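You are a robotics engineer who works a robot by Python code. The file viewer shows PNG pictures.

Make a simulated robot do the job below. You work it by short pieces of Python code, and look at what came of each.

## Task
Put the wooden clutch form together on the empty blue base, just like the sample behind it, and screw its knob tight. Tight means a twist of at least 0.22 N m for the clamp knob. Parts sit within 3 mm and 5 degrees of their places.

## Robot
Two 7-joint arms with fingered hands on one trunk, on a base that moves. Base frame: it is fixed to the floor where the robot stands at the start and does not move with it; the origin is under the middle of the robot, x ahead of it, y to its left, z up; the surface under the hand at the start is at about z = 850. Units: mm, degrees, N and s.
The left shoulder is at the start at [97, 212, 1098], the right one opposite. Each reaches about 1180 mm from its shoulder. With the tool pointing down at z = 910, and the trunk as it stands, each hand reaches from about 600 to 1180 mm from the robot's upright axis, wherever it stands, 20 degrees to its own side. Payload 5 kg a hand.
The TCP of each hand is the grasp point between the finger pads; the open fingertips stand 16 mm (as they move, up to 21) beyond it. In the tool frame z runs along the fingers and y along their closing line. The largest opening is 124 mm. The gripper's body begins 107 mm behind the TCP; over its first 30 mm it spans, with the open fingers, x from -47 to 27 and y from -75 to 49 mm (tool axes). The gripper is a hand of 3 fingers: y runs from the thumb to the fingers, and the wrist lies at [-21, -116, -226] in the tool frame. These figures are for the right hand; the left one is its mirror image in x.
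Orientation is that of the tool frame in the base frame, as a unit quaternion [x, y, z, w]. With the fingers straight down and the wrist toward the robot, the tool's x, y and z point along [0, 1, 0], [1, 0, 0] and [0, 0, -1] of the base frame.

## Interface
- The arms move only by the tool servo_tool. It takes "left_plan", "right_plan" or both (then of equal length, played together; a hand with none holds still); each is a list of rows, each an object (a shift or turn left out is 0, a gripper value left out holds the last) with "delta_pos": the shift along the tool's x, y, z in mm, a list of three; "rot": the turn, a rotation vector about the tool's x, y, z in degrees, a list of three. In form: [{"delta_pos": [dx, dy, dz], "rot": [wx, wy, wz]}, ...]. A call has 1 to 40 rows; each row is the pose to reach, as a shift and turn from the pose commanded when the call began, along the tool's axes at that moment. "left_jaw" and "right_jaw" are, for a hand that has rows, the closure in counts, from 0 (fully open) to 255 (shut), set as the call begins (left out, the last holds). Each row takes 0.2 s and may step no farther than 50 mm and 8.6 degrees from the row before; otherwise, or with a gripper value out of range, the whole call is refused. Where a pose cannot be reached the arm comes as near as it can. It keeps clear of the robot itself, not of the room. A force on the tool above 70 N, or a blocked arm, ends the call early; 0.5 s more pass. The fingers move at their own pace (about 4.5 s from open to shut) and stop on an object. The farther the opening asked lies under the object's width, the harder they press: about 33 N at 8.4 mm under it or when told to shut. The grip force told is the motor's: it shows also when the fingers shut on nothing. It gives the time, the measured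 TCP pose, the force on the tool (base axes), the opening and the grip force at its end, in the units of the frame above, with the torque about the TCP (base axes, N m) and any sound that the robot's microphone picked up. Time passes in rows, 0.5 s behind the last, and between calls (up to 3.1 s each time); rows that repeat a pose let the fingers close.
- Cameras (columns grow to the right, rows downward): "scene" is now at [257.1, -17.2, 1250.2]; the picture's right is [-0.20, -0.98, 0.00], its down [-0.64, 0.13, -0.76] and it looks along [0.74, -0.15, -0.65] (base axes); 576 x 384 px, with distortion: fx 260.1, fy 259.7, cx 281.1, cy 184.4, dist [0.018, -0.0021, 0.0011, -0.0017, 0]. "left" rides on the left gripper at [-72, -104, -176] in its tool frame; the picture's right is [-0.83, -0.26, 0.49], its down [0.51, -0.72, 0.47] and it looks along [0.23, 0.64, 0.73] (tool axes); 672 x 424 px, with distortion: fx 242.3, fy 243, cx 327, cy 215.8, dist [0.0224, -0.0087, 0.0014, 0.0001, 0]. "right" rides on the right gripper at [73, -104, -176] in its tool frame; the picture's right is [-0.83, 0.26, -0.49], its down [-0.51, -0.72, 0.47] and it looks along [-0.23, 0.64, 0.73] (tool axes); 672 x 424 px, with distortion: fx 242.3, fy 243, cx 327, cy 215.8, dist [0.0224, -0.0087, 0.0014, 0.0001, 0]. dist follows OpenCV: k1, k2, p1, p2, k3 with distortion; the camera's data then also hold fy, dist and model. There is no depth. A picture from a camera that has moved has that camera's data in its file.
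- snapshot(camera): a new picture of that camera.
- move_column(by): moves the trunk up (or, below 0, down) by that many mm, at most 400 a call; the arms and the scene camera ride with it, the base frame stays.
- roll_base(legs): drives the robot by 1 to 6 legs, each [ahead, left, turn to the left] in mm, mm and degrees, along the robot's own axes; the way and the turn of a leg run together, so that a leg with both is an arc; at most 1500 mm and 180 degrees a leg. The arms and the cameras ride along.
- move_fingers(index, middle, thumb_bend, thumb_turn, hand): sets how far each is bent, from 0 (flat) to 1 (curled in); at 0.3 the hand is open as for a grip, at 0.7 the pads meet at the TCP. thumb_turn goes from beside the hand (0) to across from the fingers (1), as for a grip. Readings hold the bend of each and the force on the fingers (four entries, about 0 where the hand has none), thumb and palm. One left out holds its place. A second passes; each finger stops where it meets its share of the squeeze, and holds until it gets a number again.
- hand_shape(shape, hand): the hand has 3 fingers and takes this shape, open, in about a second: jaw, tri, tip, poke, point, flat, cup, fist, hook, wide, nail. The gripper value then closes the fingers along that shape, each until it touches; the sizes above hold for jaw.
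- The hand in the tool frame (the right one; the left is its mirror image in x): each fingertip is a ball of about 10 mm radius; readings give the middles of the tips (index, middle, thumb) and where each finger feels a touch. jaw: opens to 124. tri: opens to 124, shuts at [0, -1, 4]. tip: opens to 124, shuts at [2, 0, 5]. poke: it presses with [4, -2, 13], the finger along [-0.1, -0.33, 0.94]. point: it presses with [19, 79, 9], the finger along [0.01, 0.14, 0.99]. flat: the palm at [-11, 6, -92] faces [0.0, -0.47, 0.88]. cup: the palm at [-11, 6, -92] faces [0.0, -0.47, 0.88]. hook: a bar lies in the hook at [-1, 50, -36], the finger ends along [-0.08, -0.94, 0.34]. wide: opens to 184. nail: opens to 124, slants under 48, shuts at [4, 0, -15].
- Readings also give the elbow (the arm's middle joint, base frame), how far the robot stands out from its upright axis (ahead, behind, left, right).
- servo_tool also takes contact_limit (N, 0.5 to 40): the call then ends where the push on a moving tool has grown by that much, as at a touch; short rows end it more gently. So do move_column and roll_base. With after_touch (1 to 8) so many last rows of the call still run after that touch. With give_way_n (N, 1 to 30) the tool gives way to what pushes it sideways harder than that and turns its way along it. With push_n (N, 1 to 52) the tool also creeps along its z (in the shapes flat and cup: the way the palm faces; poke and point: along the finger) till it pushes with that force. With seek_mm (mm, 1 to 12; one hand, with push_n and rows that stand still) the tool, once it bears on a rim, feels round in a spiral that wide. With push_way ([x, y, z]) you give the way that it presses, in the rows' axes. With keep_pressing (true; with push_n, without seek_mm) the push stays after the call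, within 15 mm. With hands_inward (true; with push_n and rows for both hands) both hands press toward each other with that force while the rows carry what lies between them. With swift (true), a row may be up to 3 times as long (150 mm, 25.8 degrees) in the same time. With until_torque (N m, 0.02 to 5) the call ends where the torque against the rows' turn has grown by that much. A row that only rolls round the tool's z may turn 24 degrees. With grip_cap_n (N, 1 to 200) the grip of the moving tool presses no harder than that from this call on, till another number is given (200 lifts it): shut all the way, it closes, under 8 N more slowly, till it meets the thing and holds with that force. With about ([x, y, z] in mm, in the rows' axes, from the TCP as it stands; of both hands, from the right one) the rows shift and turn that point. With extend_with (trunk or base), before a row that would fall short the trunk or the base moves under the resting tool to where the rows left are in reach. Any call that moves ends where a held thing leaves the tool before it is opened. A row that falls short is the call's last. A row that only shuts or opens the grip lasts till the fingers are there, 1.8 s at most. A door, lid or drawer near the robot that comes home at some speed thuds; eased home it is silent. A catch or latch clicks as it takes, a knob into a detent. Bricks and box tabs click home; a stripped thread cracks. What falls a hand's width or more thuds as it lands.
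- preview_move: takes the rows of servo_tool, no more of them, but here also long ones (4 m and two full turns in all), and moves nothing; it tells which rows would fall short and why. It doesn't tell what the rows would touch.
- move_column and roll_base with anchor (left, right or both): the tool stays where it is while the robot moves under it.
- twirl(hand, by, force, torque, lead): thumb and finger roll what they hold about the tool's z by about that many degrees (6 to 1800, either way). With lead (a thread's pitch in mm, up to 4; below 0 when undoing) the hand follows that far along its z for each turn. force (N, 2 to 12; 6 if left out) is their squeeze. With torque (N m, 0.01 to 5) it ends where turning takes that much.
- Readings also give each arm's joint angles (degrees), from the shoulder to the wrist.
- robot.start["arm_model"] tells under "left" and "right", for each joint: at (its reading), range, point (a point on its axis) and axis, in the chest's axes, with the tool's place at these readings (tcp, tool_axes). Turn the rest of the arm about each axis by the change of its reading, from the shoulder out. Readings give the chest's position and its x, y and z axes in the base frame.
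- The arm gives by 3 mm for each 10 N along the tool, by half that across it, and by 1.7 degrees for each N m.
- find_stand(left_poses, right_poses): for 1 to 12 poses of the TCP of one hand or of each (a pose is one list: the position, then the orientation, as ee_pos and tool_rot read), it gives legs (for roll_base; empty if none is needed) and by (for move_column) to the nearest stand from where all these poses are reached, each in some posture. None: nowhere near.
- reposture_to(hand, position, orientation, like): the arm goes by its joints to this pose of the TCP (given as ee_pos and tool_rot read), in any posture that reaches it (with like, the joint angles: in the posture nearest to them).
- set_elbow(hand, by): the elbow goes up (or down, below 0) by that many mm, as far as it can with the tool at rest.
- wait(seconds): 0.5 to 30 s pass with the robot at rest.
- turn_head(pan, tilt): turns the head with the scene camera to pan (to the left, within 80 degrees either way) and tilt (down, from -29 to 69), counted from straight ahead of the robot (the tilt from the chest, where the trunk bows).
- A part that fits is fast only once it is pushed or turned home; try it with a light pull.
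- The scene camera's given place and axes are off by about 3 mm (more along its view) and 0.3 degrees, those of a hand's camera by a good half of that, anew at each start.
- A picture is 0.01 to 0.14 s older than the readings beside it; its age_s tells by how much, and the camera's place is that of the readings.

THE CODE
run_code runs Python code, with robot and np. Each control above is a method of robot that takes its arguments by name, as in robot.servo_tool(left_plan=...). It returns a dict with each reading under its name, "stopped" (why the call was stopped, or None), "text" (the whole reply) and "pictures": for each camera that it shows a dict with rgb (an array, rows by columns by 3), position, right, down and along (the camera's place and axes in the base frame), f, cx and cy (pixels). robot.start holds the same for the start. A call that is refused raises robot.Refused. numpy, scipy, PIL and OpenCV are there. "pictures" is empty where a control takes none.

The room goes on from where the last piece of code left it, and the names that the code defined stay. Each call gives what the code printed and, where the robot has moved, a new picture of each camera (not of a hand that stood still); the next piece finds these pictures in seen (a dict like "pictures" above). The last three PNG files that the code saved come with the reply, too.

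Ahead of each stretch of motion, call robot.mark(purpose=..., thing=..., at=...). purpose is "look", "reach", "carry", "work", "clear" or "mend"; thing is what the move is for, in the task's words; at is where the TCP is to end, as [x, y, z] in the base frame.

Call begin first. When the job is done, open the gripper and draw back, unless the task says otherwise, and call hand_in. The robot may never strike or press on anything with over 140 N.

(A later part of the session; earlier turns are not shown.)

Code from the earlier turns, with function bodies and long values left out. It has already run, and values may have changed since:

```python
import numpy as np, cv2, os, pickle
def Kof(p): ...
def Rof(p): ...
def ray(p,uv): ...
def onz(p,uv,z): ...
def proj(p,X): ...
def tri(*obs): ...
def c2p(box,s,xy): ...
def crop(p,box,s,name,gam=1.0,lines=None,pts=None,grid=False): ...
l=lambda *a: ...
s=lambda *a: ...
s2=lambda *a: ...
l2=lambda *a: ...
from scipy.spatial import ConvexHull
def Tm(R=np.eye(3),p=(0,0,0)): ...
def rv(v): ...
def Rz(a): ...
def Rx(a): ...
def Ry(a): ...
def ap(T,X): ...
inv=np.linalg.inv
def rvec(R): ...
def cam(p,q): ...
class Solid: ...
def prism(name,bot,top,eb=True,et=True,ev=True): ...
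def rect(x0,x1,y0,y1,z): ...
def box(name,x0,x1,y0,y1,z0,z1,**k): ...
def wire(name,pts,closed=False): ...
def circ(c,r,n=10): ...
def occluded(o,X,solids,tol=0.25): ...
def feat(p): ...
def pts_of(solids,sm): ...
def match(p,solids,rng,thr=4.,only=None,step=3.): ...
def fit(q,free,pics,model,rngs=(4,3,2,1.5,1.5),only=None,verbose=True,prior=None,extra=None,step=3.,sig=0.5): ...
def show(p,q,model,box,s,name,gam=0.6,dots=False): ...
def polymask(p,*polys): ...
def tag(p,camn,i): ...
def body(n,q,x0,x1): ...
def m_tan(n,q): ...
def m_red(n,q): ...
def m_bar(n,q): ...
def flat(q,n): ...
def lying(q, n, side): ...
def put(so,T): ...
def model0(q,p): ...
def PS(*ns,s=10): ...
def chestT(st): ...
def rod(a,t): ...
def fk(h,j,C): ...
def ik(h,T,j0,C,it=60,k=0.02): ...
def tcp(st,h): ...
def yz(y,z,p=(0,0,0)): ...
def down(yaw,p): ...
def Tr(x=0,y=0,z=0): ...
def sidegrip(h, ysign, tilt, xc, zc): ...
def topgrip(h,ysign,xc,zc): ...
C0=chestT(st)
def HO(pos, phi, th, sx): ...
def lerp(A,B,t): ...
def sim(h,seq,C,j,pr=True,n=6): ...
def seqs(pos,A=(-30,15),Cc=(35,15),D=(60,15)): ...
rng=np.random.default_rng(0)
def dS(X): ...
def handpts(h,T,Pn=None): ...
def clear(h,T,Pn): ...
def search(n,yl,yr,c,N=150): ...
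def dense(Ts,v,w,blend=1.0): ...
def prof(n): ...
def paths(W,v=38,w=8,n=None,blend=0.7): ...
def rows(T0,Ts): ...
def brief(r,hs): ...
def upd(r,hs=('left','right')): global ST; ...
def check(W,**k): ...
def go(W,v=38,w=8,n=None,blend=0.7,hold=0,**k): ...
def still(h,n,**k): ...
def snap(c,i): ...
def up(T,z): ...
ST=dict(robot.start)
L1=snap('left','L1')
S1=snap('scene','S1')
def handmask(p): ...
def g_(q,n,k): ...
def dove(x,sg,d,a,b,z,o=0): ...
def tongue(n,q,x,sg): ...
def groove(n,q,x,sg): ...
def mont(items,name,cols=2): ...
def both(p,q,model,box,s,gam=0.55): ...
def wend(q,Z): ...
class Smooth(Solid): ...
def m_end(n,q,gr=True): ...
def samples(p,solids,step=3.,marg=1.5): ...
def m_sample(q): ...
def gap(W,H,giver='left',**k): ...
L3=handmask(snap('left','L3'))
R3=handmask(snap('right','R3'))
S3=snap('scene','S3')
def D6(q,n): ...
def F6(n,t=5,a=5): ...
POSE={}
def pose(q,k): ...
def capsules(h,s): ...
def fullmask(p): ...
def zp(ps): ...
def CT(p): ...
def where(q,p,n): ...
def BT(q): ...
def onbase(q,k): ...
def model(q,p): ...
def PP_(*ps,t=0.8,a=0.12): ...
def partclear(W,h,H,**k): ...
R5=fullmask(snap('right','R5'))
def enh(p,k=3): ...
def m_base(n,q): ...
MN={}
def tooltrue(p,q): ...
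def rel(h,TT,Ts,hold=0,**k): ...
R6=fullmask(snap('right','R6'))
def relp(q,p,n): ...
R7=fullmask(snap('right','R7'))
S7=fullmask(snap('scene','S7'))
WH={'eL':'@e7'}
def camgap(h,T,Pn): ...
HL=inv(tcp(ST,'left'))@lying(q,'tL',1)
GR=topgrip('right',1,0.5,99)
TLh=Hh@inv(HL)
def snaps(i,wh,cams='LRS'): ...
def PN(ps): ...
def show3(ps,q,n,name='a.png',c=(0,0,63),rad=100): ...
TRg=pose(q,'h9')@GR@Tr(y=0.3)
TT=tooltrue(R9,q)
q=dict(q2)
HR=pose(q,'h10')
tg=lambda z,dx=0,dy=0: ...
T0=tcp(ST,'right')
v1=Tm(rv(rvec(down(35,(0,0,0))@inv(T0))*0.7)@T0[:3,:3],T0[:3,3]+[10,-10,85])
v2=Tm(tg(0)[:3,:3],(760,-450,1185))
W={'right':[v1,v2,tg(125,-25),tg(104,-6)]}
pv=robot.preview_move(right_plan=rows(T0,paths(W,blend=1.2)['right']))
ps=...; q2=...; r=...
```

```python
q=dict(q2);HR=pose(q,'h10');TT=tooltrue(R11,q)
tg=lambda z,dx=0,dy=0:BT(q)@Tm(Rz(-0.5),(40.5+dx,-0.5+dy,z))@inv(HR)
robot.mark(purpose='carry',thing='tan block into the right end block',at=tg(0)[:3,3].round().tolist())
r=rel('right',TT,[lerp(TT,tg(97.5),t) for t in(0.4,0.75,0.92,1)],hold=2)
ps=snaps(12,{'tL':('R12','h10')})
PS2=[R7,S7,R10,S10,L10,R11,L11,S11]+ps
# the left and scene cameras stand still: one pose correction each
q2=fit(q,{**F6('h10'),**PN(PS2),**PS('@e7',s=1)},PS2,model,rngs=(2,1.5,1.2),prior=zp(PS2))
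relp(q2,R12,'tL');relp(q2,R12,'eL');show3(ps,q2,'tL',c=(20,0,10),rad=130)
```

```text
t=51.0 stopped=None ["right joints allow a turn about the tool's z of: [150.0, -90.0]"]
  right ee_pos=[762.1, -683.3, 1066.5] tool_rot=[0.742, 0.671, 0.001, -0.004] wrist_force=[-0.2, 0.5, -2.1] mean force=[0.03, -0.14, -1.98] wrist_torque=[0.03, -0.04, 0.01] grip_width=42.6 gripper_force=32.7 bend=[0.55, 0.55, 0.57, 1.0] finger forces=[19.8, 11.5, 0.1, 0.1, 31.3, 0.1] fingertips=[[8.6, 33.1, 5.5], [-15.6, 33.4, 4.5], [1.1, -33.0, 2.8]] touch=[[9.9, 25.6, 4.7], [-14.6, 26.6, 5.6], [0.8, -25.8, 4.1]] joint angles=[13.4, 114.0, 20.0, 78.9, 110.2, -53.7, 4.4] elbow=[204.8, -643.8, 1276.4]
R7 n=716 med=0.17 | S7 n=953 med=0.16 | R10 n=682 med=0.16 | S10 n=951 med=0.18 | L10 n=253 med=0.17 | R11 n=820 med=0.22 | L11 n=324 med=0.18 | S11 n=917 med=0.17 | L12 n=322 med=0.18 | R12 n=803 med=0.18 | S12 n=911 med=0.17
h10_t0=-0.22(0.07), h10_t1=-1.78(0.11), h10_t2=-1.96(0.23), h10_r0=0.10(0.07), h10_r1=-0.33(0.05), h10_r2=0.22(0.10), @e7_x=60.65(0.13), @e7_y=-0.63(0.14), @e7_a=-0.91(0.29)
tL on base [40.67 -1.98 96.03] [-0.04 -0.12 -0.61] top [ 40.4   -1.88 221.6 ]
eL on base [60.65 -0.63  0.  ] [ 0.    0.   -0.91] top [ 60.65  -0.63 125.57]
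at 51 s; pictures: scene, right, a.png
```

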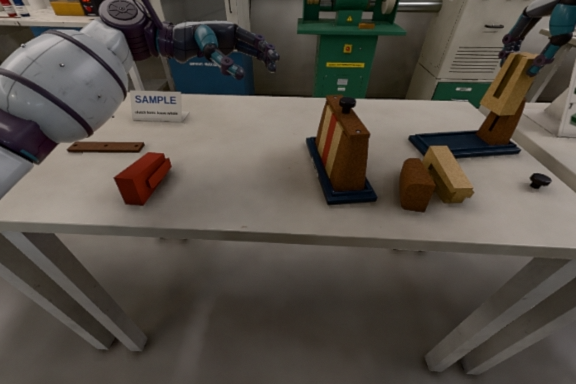

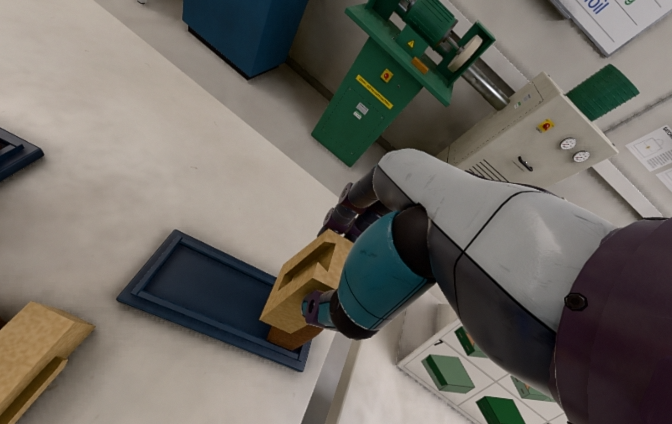

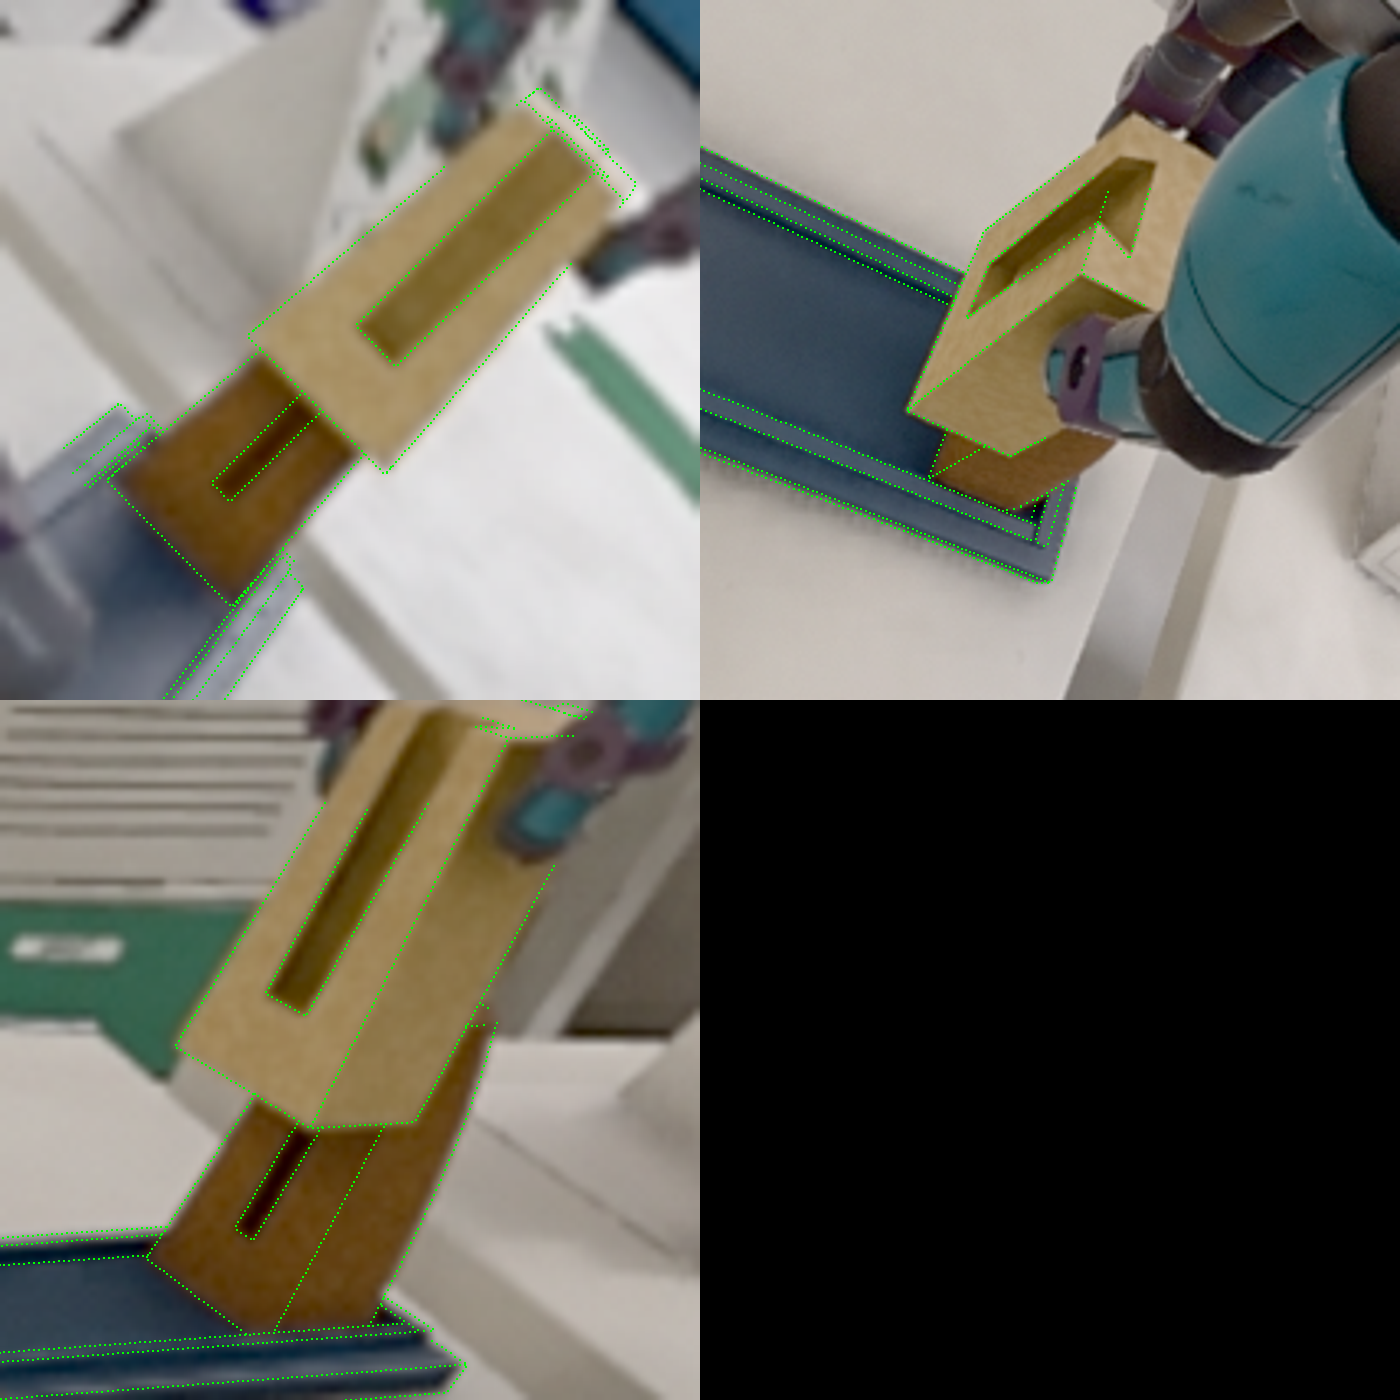

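```python
q=dict(q2)
for p in(L11,L12,S11,S12,R11,R12):
    qq=fit(q,{'h10_t1':5,'@e7_y':5},[p],model,rngs=(1.5,1.2),only=['tL','eL'],verbose=0)
    print(p['id'],ap(inv(where(qq,p,'eL'))@where(qq,p,'tL'),(20,0,32)),round(qq['@e7_y'],2),round(qq['h10_t1'],2))
for p in(R5,R6,R7,R11,R12):
    F=fk('right',p['st']['right_joint angles'],C0)[0];print(p['id'],tooltrue(p,q)[:3,3],p['TR'][:3,3],F[:3,3],(CT(p)@MN['right'])[:3,3])
```

```text
L11 [ -7.22   4.84 135.58] -0.96 -1.33
L12 [ -0.03  -0.89 128.07] -0.91 -1.41
S11 [ -7.2    3.74 135.58] -0.39 -1.86
S12 [ -0.02  -1.75 128.07] -0.41 -1.78
R11 [ -7.22   4.72 135.58] -1.25 -1.75
R12 [ -0.04  -0.86 128.07] -1.38 -1.84
R5 [ 763.86 -719.15  989.47] [ 763.4 -718.6  989.4] [ 762.51 -718.62  991.05] [ 763.78 -718.77  989.56]
R6 [ 760.5  -717.17  962.98] [ 759.4 -717.1  964.1] [ 758.78 -717.06  964.02] [ 761.06 -716.66  963.53]
R7 [ 761.1  -716.94 1074.47] [ 760.2 -715.7 1074.7] [ 759.96 -715.72 1075.77] [ 760.37 -716.09 1073.81]
R11 [ 768.93 -677.24 1074.39] [ 768.8 -676.9 1074.8] [ 768.06 -676.05 1077.31] [ 768.8  -676.14 1073.97]
R12 [ 762.93 -683.17 1066.66] [ 762.1 -683.3 1066.5] [ 761.88 -682.46 1068.63] [ 763.11 -682.42 1067.06]
at 51 s; pictures: none, as the robot has not moved
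```

```python
HR=pose(q,'h10');TT=tooltrue(R12,q);P0=inv(BT(q))@where(q,R12,'tL')
tg=lambda z,dy=1.15:BT(q)@Tr(0,dy,z-P0[2,3])@P0@inv(HR)
zs=[96,95.6,95,94.2,93.3,92.3,91,89,86]+list(np.linspace(81,11,15))+[7,4,2,0.5,-0.7,-1.6]
robot.mark(purpose='carry',thing='tan block into the right end block',at=tg(0)[:3,3].round().tolist())
r=rel('right',TT,[tg(z) for z in zs],hold=2,contact_limit=4)
POSE['h13']=HR.copy();ps=snaps(13,{'tL':('R13','h13'),'eL':'@e13'})
for k in 'xya': q['@e13_'+k]=q['@e7_'+k]
q2=fit(q,{**F6('h13',.5,.5),**PN(ps),**PS('@e13',s=1)},ps,model,rngs=(2,1.5,1.2))
relp(q2,R13,'tL');relp(q2,R13,'eL');show3(ps,q2,'tL',c=(20,0,50),rad=130)
```

```text
t=57.8 stopped=stopped in row 31 (right hand): the force on the tool changed by as much as was asked; the commanded pose now lies on the row's line, as far along as the tool got ["right joints allow a turn about the tool's z of: [170.0, -100.0]", "stopped in row 31 (right hand): the force on the tool changed by as much as was asked; the commanded pose now lies on the row's line, as far along as the tool got"]
  right ee_pos=[763.3, -683.3, 971.7] tool_rot=[0.742, 0.671, 0.001, -0.004] wrist_force=[0.8, -0.2, 0.4] wrist_torque=[0.05, -0.02, 0.04] grip_width=42.6 gripper_force=33.2 bend=[0.55, 0.55, 0.57, 1.0] finger forces=[20.1, 12.1, 0.0, 0.0, 31.4, 0.0] fingertips=[[8.8, 31.7, 4.2], [-15.6, 33.4, 4.5], [-0.1, -33.2, 2.7]] touch=[[10.0, 25.6, 5.0], [-15.1, 27.0, 3.9], [-0.1, -25.9, 4.3]] joint angles=[9.4, 111.0, 16.9, 82.8, 106.4, -45.4, 6.9] elbow=[207.7, -655.5, 1243.6]
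L13 n=309 med=0.18 | R13 n=746 med=0.14 | S13 n=851 med=0.16
h13_t0=-0.03(0.11), h13_t1=-0.10(0.18), h13_t2=0.09(0.31), h13_r0=0.06(0.14), h13_r1=0.15(0.08), h13_r2=0.57(0.17), @e13_x=60.30(0.70), @e13_y=0.08(0.54), @e13_a=-0.74(0.96)
tL on base [40.22 -0.85  0.25] [0.1  0.09 0.11] top [ 40.42  -1.07 125.82]
eL on base [60.3   0.08  0.  ] [ 0.    0.   -0.74] top [ 60.3    0.08 125.57]
at 58 s; pictures: scene, right, a.png
```

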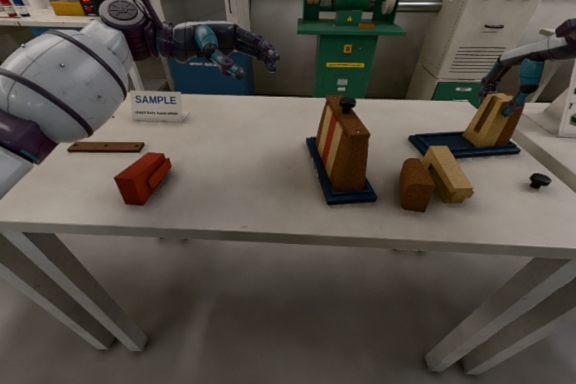

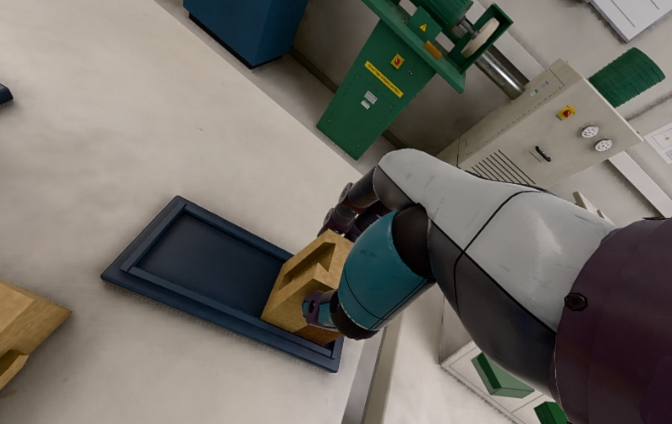

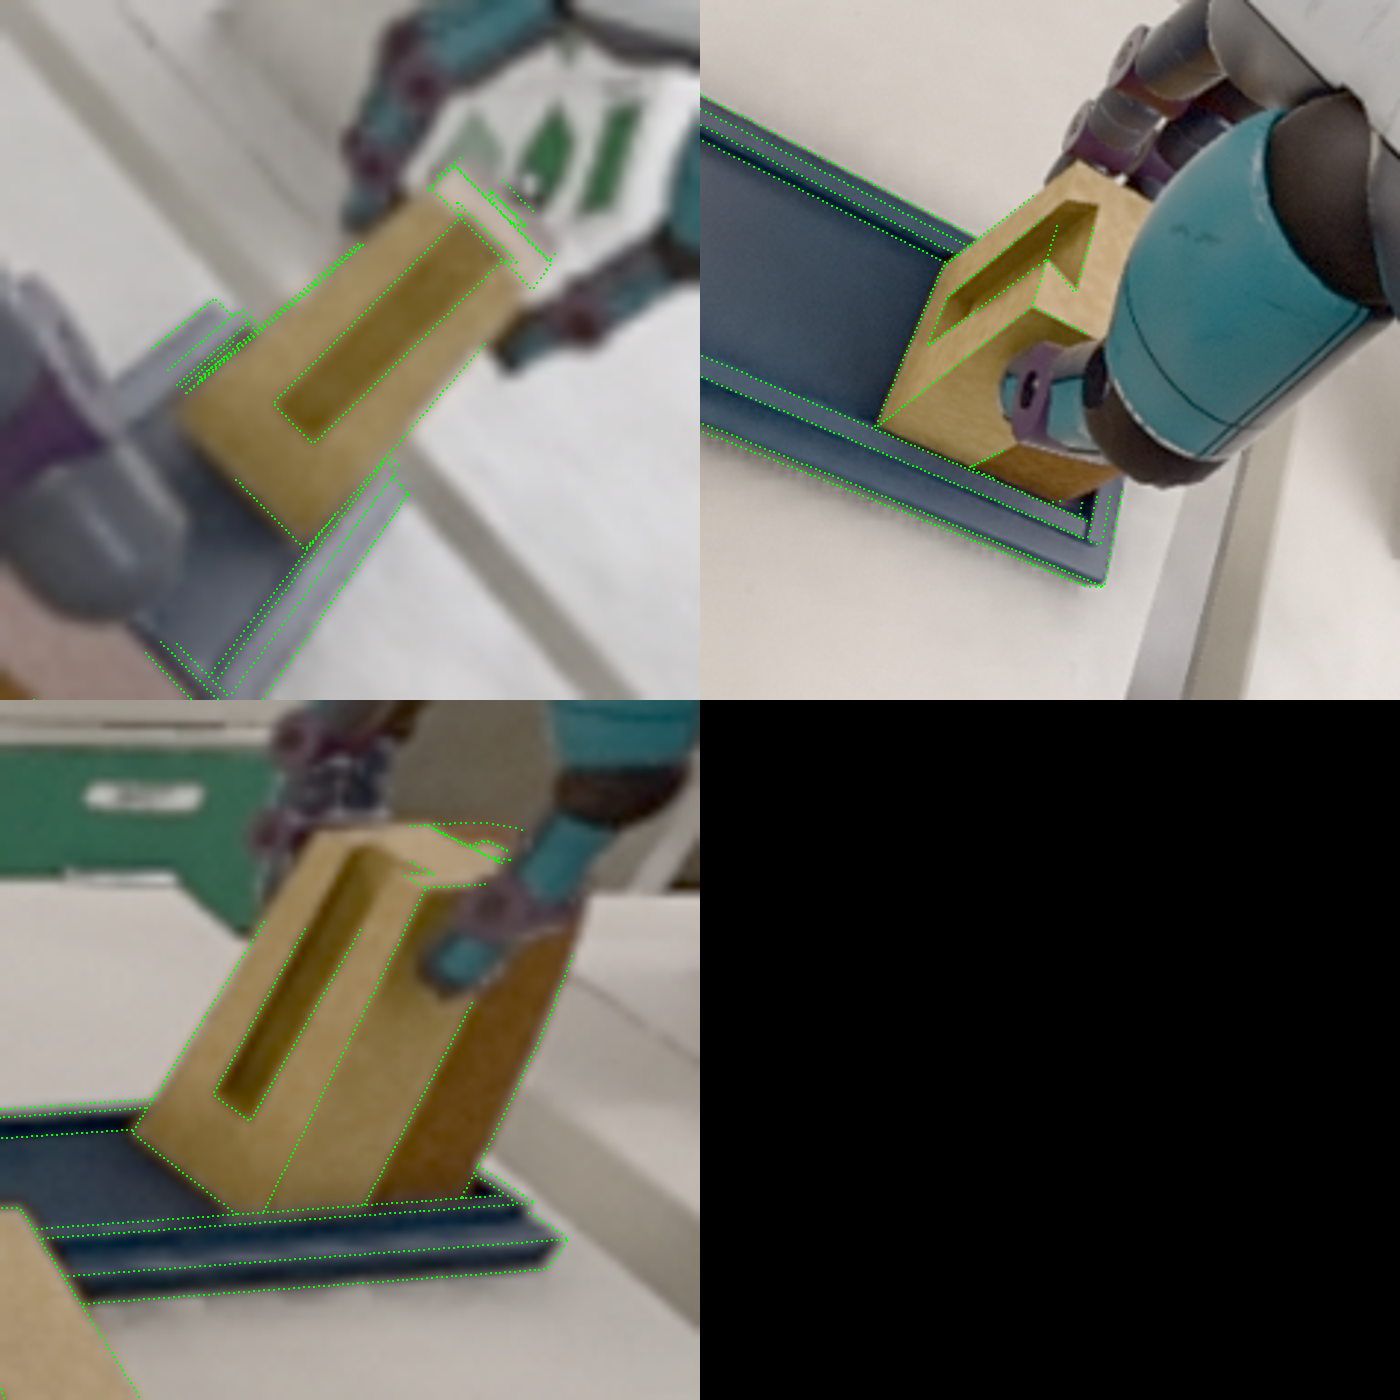

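```python
q=dict(q2);q.update({'@tL_x':40.25,'@tL_y':-0.85,'@tL_a':0,'@eL_x':60.5,'@eL_y':-0.6,'@eL_a':-0.3})
WH={'eL':'@eL','tL':'@tL'}
def hulls(wh): 
    return [(s.name,np.unique(ConvexHull(s.V).equations.round(4),axis=0)) for s in model(q,{'where':{**WH,**wh}}) if s.name[0]!='~']+[('table',ConvexHull(ap(Tm(Rz(-15.3),(566.5,-95.5,0)),box('',0,660,-640,720,810,850).V)).equations),('knob',ConvexHull(box('',550,600,-695,-645,850,882).V).equations)]
def caps2(h,T,op,Pn=None):
    m=1 if h=='right' else -1;y=op/2+10;L=[]
    for x in(8*m,-16*m):
        t=np.array([x,y,5]);mid=np.array([x*1.2,y*0.6+33,-35]);L+=[('fing',t,mid,10),('fing',mid,[x*1.3,45,-75],12),('palm',[x*1.3,35,-80],[-5*m,-35,-140],20)]
    t=np.array([0,-y,4]);mid=np.array([0,-y*0.7-27,-22]);L+=[('thumb',t,mid,10),('thumb',mid,[3*m,-52,-60],12),('thumb',[3*m,-52,-60],[10*m,-25,-100],18),('wrist',[-10*m,-35,-135],[-21*m,-116,-226],42),('cam',[73*m,-104,-176],[73*m,-105,-177],25)]
    o=[(n,ap(T,a),ap(T,b),r) for n,a,b,r in L]
    if Pn is not None: o+=[('arm',Pn[3],Pn[5],55),('arm',Pn[4]*.75+Pn[5]*.25,Pn[4]*.4+Pn[5]*.6,92),('elbow',Pn[3],Pn[3],95)]
    N=[];X=[];R=[]
    for n,a,b,r in o:
        for t in np.linspace(0,1,6): N.append(n);X.append(a*(1-t)+b*t);R.append(r)
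    return N,np.array(X),np.array(R)
def clr(h,T,op,Pn,HU,k=4):
    N,X,R=caps2(h,T,op,Pn);o={}
    for n,eq in HU:
        d=(X@eq[:,:3].T+eq[:,3]).max(1)-R;i=d.argmin();kk=(n[:2],N[i]);o[kk]=min(o.get(kk,1e9),round(d[i]))
    return sorted(o.items(),key=lambda a:a[1])[:k]
C=chestT(ST);jR=np.array(ST['right_joint angles']);jL=np.array(ST['left_joint angles'])
G=lying(q,'tR',1)@sidegrip('right',-1,0,6.5,62)
jp,e,mg,Pn=ik('right',G,jR,C);print(np.round(jp),e,mg,camgap('right',G,Pn),clr('right',G,68,Pn,hulls({'tR':'gone'})))
for tilt in(20,30,40):
    Ge=lying(q,'eR',1)@sidegrip('right',1,tilt,24,55);j,e,mg,Pn=ik('right',Ge,jR,C);print(tilt,'pick',np.round(j),round(e),round(mg),round(camgap('right',Ge,Pn)),clr('right',Ge,70,Pn,hulls({'tR':'gone','eR':'gone'})))
    Gp=BT(q)@Tm(Rz(180),(-60.5,0,0))@sidegrip('right',1,tilt,24,55);j,e,mg,Pn=ik('right',Gp,j,C);print('   place',np.round(j),round(e),round(mg),round(camgap('right',Gp,Pn)),clr('right',Gp,70,Pn,hulls({'tR':'gone','eR':'gone'})))
HU=hulls({'tR':'gone'})
for stand in[(0,0,0),(-50,-200,-5)]:
    Cs=Tm(Rz(stand[2]),(*stand[:2],0))@C;out=[];jp2=ik('right',G,jR,Cs)[0];jl2=ik('left',down(-5,(720,-300,1100)),jL,Cs)[0]
    for i in range(500):
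        pos=np.array([rng.uniform(600,850),rng.uniform(-520,-100),rng.uniform(930,1080)]);phi=rng.uniform(-70,40);th=rng.uniform(-50,15)
        Hh=Tm(Rz(phi)@Rx(th)@Rz(180),pos);a=Hh@sidegrip('right',-1,0,6.5,62);b=Hh@topgrip('left',-1,0,99)
        if dS(ap(Hh,[[0,0,0],[0,0,128]])).min()<70: continue
        j1,e1,m1,P1=ik('right',a,jp2,Cs,it=25);j2,e2,m2,P2=ik('left',b,jl2,Cs,it=25)
        m=min(m1,m2,abs(j1[5])-10,abs(j2[5])-10)
        if e1+e2<2 and m>5:
            cl=min(clr('right',a,60,P1,HU)[0][1],clr('left',b,60,P2,HU)[0][1]);cg=min(camgap('right',a,P1),camgap('left',b,P2))
            if cl>25: out.append((np.abs(j1-jp2).sum()+np.abs(j2-jl2).sum()-8*min(m,22),np.round(pos),round(phi),round(th),round(m1),round(m2),cl,round(cg),np.round(j1),np.round(j2)))
    print(stand)
    for o in sorted(out,key=lambda o:o[0])[:5]: print('   ',round(o[0]),*o[1:])
```

```text
[ -5.  98.  37. 100. 130. -67. -75.] 2.942920700091005e-11 34.430802521792145 10.766103310415602 [(('eR', 'fing'), -6), (('ta', 'fing'), 20), (('B_', 'fing'), 62), (('B_', 'palm'), 73)]
20 pick [-28. 108.  54.  95. 142. -73. -50.] 0 22 15 [(('ta', 'fing'), 16), (('Sb', 'fing'), 24), (('St', 'fing'), 39), (('Se', 'fing'), 39)]
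   place [  31.   69.   14.  100.  118.  -40. -125.] 0 44 66 [(('kn', 'cam'), 5), (('B_', 'fing'), 27), (('ta', 'arm'), 29), (('tL', 'thumb'), 34)]
30 pick [-35. 111.  59.  89. 148. -80. -48.] 0 16 5 [(('ta', 'fing'), 13), (('Sb', 'fing'), 25), (('St', 'fing'), 42), (('Se', 'fing'), 42)]
   place [ -16.   90.   46.   98.  143.  -32. -132.] 0 21 70 [(('B_', 'fing'), 28), (('tL', 'thumb'), 34), (('kn', 'cam'), 39), (('ta', 'fing'), 52)]
40 pick [-41. 114.  62.  83. 153. -87. -46.] 0 11 -2 [(('ta', 'fing'), 11), (('Sb', 'fing'), 25), (('tL', 'arm'), 31), (('eL', 'arm'), 32)]
   place [ -23.   94.   55.   95.  136.  -41. -118.] 0 28 65 [(('B_', 'fing'), 29), (('tL', 'thumb'), 34), (('eL', 'wrist'), 53), (('ta', 'fing'), 53)]
(0, 0, 0)
    239 [ 739. -439. 1053.] -4 -41 33 9 60 75 [  7. 101.  37. 101. 131. -43.  28.] [ 144.  -14.  -78.   49.  101. -103.  152.]
    272 [ 639. -479. 1020.] -16 -47 27 13 33 65 [  6.  82.  51. 117.  97. -58.  53.] [139. -10. -77.  66. 103. -96. 154.]
    296 [ 845. -136. 1031.] 2 -43 13 13 63 73 [-13. 134.  47. 100. 131. -19.  43.] [ 140.   18.  -81.   70.  101. -102.  147.]
    300 [ 770. -372. 1022.] -14 -32 36 7 35 72 [  7. 106.  28. 108. 128. -21.  42.] [ 144.  -15.  -83.   43.   97. -108.  135.]
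    304 [ 632. -486.  936.] -17 -41 25 9 32 67 [ -4.  75.  52. 119.  97. -48.  48.] [136. -14. -82.  66.  98. -96. 153.]
(-50, -200, -5)
    236 [ 830. -485. 1031.] -7 -47 15 14 40 69 [-21. 132.  56.  90. 123. -29.  44.] [ 137.    6.  -77.   50.   97. -101.  135.]
    313 [ 773. -499.  977.] 5 -28 16 6 44 75 [-44. 119.  79.  91. 148. -36.  12.] [ 142.   -1.  -88.   55.   99. -109.  157.]
    357 [ 847. -447. 1027.] 22 -35 11 5 47 71 [-47. 136.  88.  67. 147. -59.   3.] [ 142.    4.  -83.   51.   97. -108.  167.]
    357 [ 710. -509.  947.] -58 8 12 8 51 65 [-52. 111.  66. 130. 152.  67.  26.] [ 146.   -8.  -96.   73.   71. -107.  111.]
    359 [ 776. -498.  986.] -46 3 6 6 62 66 [-44. 113.  67. 120. 158.  43.  25.] [ 146.  -13.  -94.   51.   72. -109.  105.]
at 58 s; pictures: none, as the robot has not moved
```

```python
def onx(p,uv,T,x):
    pc=cam(p,q);o=ap(inv(T),pc['position']);d=T[:3,:3].T@ray(pc,uv);return np.round(o+d*(x-o[0])/d[0],1)
T=tooltrue(R3,q);print('right hand, opening 78',R3['st']['right_fingertips'])
for n,uv,x in[('PIP',(1123,388),19),('DIP',(897,497),17),('PIP mid',(993,235),-7),('DIP mid',(787,397),-8)]: print(n,onx(L3,c2p((200,0),3,uv),T,x))
for n,uv,x in[('th IP',(912,217),9),('th MCP',(1003,55),6)]: print(n,onx(S3,c2p((170,0),5,uv),T,x))
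T=tooltrue(L1,q);print('left hand, opening 91',L1['st']['left_fingertips'])
for n,uv,x in[('MCP',(243,457),-22),('PIP',(380,578),-19),('DIP',(425,643),-17),('tip',(432,672),-10),('thIP',(33,700),-9),('thMCP',(0,597),-6)]: print(n,onx(S1,c2p((0,0),5,uv),T,x))
T=tooltrue(L3,q);print('left hand, holding',L3['st']['left_fingertips'])
for n,uv,x in[('MCP',(1015,742),-25),('PIP',(1004,849),-19),('PIP out',(1023,853),-19),('DIP',(966,906),-17),('DIP out',(982,912),-17),('thIP',(805,807),-9),('thIP out',(781,803),-9),('thMCP',(828,717),-6),('thMCP out',(797,712),-3)]: print(n,onx(R3,c2p((0,0),3,uv),T,x))
```

```text
right hand, opening 78 [[7.5, 48.2, 4.4], [-14.8, 48.3, 5.1], [-0.4, -50.1, 3.9]]
PIP [ 19.   49.1 -50.2]
DIP [ 17.   50.6 -14.9]
PIP mid [ -7.   68.5 -47.6]
DIP mid [ -8.   59.8 -11.9]
th IP [  9.  -57.2 -22.3]
th MCP [  6.  -57.7 -64.8]
left hand, opening 91 [[-8.3, 54.6, 5.4], [15.0, 53.5, 5.2], [-0.3, -56.1, 3.6]]
MCP [-22.   40.6 -99.5]
PIP [-19.   58.1 -44.7]
DIP [-17.   60.1 -13. ]
tip [-10.   56.2   4.1]
thIP [ -9.  -60.1 -21.1]
thMCP [ -6.  -48.2 -59.6]
left hand, holding [[-7.3, 24.1, 4.7], [16.4, 26.8, 5.5], [0.0, -32.0, 4.1]]
MCP [-25.   33.3 -92.1]
PIP [-19.   45.8 -42.4]
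PIP out [-19.   55.6 -45.3]
DIP [-17.   36.8 -11.7]
DIP out [-17.   44.7 -12.6]
thIP [ -9.  -42.3 -20.6]
thIP out [ -9.  -51.9 -17.4]
thMCP [ -6.  -50.7 -64.5]
thMCP out [ -3.  -63.7 -60.7]
at 58 s; pictures: none, as the robot has not moved
```

```python
def caps2(h,T,op,Pn=None):
    m=1 if h=='right' else -1;y=op/2+10;L=[]
    for x in(8*m,-16*m):
        t=[x,y,5];d=[x,18.5+.76*y,-12.5];pp=[x*1.1,36.5+.4*y,-43.5];L+=[('fing',t,d,9.5),('fing',d,pp,10),('fing',pp,[x*1.2+4*m,37,-95],12),('palm',[x*1.3,25,-88],[-5*m,-35,-140],20)]
    t=[0,-y,4];mid=[0,-y*0.75-18.5,-21];L+=[('thumb',t,mid,10),('thumb',mid,[3*m,-52,-62],11),('thumb',[3*m,-52,-62],[10*m,-25,-100],16),('wrist',[-10*m,-35,-135],[-21*m,-116,-226],42),('cam',[73*m,-104,-176],[73*m,-105,-177],25)]
    o=[(n,ap(T,a),ap(T,b),r) for n,a,b,r in L]
    if Pn is not None: o+=[('arm',Pn[3],Pn[5],55),('arm',Pn[4]*.75+Pn[5]*.25,Pn[4]*.4+Pn[5]*.6,92),('elbow',Pn[3],Pn[3],95)]
    N=[];X=[];R=[]
    for n,a,b,r in o:
        for t in np.linspace(0,1,6): N.append(n);X.append(a*(1-t)+b*t);R.append(r)
    return N,np.array(X),np.array(R)
for zc in(62,68):
  for lean in(0,6,-6):
    G=lying(q,'tR',1)@sidegrip('right',-1,0,6.5,zc)@Tr(z=5)@Tm(Rx(lean))@Tr(z=-5);print('tan',zc,lean,clr('right',G,66,None,hulls({'tR':'gone'}),2))
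for tilt in(25,30):
    Ge=lying(q,'eR',1)@sidegrip('right',1,tilt,24,50);print('end',tilt,clr('right',Ge,64,None,hulls({'eR':'gone'}),3))
Cs=C;out=[];jp2=ik('right',G,jR,Cs)[0];jl2=ik('left',down(-5,(720,-300,1100)),jL,Cs)[0]
for i in range(700):
    pos=np.array([rng.uniform(620,850),rng.uniform(-560,-250),rng.uniform(950,1100)]);phi=rng.uniform(-40,20);th=rng.uniform(-85,-35)
    Hh=Tm(Rz(phi)@Rx(th)@Rz(180),pos);a=Hh@sidegrip('right',-1,0,6.5,62);b=Hh@topgrip('left',-1,0,99)
    if dS(ap(Hh,[[0,0,0],[0,0,128]])).min()<70: continue
    j1,e1,m1,P1=ik('right',a,jp2,Cs,it=25);j2,e2,m2,P2=ik('left',b,jl2,Cs,it=25)
    m=min(m1,m2,abs(j1[5])-10,abs(j2[5])-10)
    if e1+e2<2 and m>10:
        cl=min(clr('right',a,60,P1,HU)[0][1],clr('left',b,76,P2,HU)[0][1]);cg=min(camgap('right',a,P1),camgap('left',b,P2))
        if cl>35: out.append((np.abs(j1-jp2).sum()+np.abs(j2-jl2).sum()-10*min(m,22),np.round(pos),round(phi),round(th),round(m1),round(m2),cl,round(cg),np.round(j1),np.round(j2)))
for o in sorted(out,key=lambda o:o[0])[:8]: print('   ',round(o[0]),*o[1:])
```

```text
tan 62 0 [(('eR', 'fing'), -4), (('ta', 'fing'), 21)]
tan 62 6 [(('eR', 'fing'), -7), (('ta', 'fing'), 16)]
tan 62 -6 [(('eR', 'fing'), -2), (('ta', 'thumb'), 17)]
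tan 68 0 [(('eR', 'fing'), -3), (('ta', 'fing'), 20)]
tan 68 6 [(('eR', 'fing'), -6), (('ta', 'fing'), 16)]
tan 68 -6 [(('eR', 'fing'), 0), (('ta', 'thumb'), 17)]
end 25 [(('tR', 'thumb'), 2), (('ta', 'fing'), 15), (('Sb', 'fing'), 25)]
end 30 [(('tR', 'thumb'), 1), (('ta', 'fing'), 14), (('Sb', 'fing'), 25)]
    149 [ 775. -387. 1063.] -5 -53 32 19 43 73 [  7. 115.  33. 102. 124. -38.  36.] [137.  -2. -74.  61. 101. -96. 151.]
    175 [ 760. -373. 1091.] -9 -70 24 23 36 64 [ 10. 123.  34. 106. 105. -47.  54.] [128.   8. -66.  73. 103. -86. 149.]
    183 [ 678. -464. 1072.] -12 -55 33 17 47 67 [ 13.  95.  44. 111. 101. -58.  50.] [137.  -5. -73.  67. 103. -93. 155.]
    187 [ 683. -412. 1081.] -27 -66 26 22 36 36 [ 11. 108.  43. 118.  84. -64.  80.] [132.  -0. -69.  64. 109. -93. 132.]
    188 [ 732. -406. 1078.] -2 -45 36 14 70 74 [ 10. 105.  36. 104. 128. -44.  32.] [ 143.   -6.  -77.   60.  104. -101.  158.]
    204 [ 790. -375. 1056.] 5 -42 22 12 50 75 [ -9. 111.  49.  94. 142. -44.  16.] [ 142.   -6.  -78.   55.  100. -102.  160.]
    209 [ 771. -428. 1061.] 1 -44 26 11 58 75 [ -1. 108.  43.  95. 138. -46.  19.] [ 142.  -12.  -77.   49.   99. -102.  156.]
    211 [ 825. -399. 1057.] -13 -69 18 21 38 60 [  5. 129.  29.  98. 110. -38.  51.] [129.  -2. -67.  50. 102. -89. 132.]
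at 58 s; pictures: none, as the robot has not moved
```

```python
SG=sidegrip('right',-1,0,8,76)@Tr(z=5)@Tm(Rx(-3))@Tr(z=-5)
G=lying(q,'tR',1)@SG;hov=G@Tr(z=-70)
print(clr('right',G,64,None,hulls({'tR':'gone'}),2))
def check2(W,op,wh={},held=None,**k):
    PP=paths(W,**k);r=robot.preview_move(**{h+'_plan':rows(tcp(ST,h),Ts) for h,Ts in PP.items()});print('rows',len(list(PP.values())[0]),[l for l in r['text'].split('\n') if 'fingertips' not in l]);C=chestT(ST);HU=hulls(wh);worst=99
    for h,Ts in PP.items():
        j=np.array(ST[h+'_joint angles']);o={};M=99;cg=99
        for T in Ts:
            j,e,mg,Pn=ik(h,T,j,C,it=7);M=min(M,mg);cg=min(cg,camgap(h,T,Pn))
            for kk,d in clr(h,T,op[h] if isinstance(op,dict) else op,Pn,HU,6): o[kk]=min(o.get(kk,1e9),d)
            if held and h in held:
                X=ap(T@held[h][0],held[h][1])
                for n,eq in HU: kk=(n[:2],'part');o[kk]=min(o.get(kk,1e9),round((X@eq[:,:3].T+eq[:,3]).max(1).min()))
        print(' ',h,'margin %.0f camgap %.0f'%(M,cg),np.round(j),sorted(o.items(),key=lambda a:a[1])[:6])
    return 'every row is in reach' in r['text']
T0=tcp(ST,'right')
W={'right':[up(T0,85),up(lerp(T0,hov,0.6),70),hov]}
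if check2(W,70):
    robot.mark(purpose='clear',thing='tan block',at=up(T0,85)[:3,3].round().tolist())
    r=still('right',1,right_jaw=112)
    robot.mark(purpose='reach',thing='right tan block',at=G[:3,3].round().tolist())
    if r['right_grip_width']>62: r=go(W)
    ps=snaps(14,{})
    q2=fit(q,{**PN(ps),**PS('@tL','@eL','tR','eR',s=1)},ps,model,rngs=(3,2,1.5,1.2))
    show(R14,q2,model,(120,130,480,424),4,'a.png');show(S14,q2,model,(370,40,560,220),7,'b.png')
```

```text
[(('eR', 'fing'), 2), (('ta', 'thumb'), 18)]
rows 15 ['every row is in reach']
  right margin 33 camgap -3 [  7.  95.  34. 101. 131. -74. -72.] [(('eL', 'fing'), 10), (('tL', 'thumb'), 10), (('tL', 'fing'), 13), (('tR', 'thumb'), 31), (('eR', 'fing'), 31), (('eL', 'thumb'), 46)]
t=59.5 stopped=None ["right joints allow a turn about the tool's z of: [170.0, -100.0]"]
  right ee_pos=[763.2, -683.3, 971.6] tool_rot=[0.742, 0.67, 0.001, -0.003] wrist_force=[0.4, -0.2, 0.0] mean force=[0.47, -0.05, 0.59] wrist_torque=[-0.01, 0.01, 0.01] grip_width=69.3 gripper_force=0.1 bend=[0.48, 0.47, 0.48, 1.0] finger forces=[0.0, 0.0, 0.1, 0.0, 0.0, 0.0] fingertips=[[8.2, 43.6, 5.1], [-15.2, 45.3, 5.7], [0.0, -46.5, 3.0]] joint angles=[9.3, 111.1, 16.9, 82.8, 106.4, -45.5, 6.9] elbow=[206.4, -653.0, 1246.3]
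t=63.0 stopped=None ["right joints allow a turn about the tool's z of: [240.0, -120.0]"]
  right ee_pos=[609.9, -485.4, 953.1] tool_rot=[0.085, 0.995, 0.021, 0.045] wrist_force=[-0.1, 0.1, 0.6] wrist_torque=[0.01, 0.01, 0.04] grip_width=69.1 gripper_force=0.0 bend=[0.48, 0.47, 0.48, 1.0] finger forces=[0.1, 0.0, 0.0, 0.0, 0.0, 0.0] fingertips=[[8.2, 43.6, 5.1], [-15.2, 45.3, 5.7], [0.0, -46.5, 3.0]] joint angles=[11.8, 96.6, 27.5, 101.2, 132.3, -73.2, -72.5] elbow=[153.9, -685.8, 1151.1]
L14 n=322 med=0.14 | R14 n=562 med=0.16 | S14 n=716 med=0.17
@tL_x=40.80(0.59), @tL_y=-0.53(0.41), @tL_a=-0.19(0.76), @eL_x=60.79(0.77), @eL_y=-0.60(0.50), @eL_a=-0.14(0.84), tR_x=698.77(0.21), tR_y=-489.43(0.31), tR_a=170.32(0.17), eR_x=562.06(0.16), eR_y=-390.41(0.27), eR_a=-23.24(0.17)
at 63 s; pictures: scene, right, a.png, b.png
```

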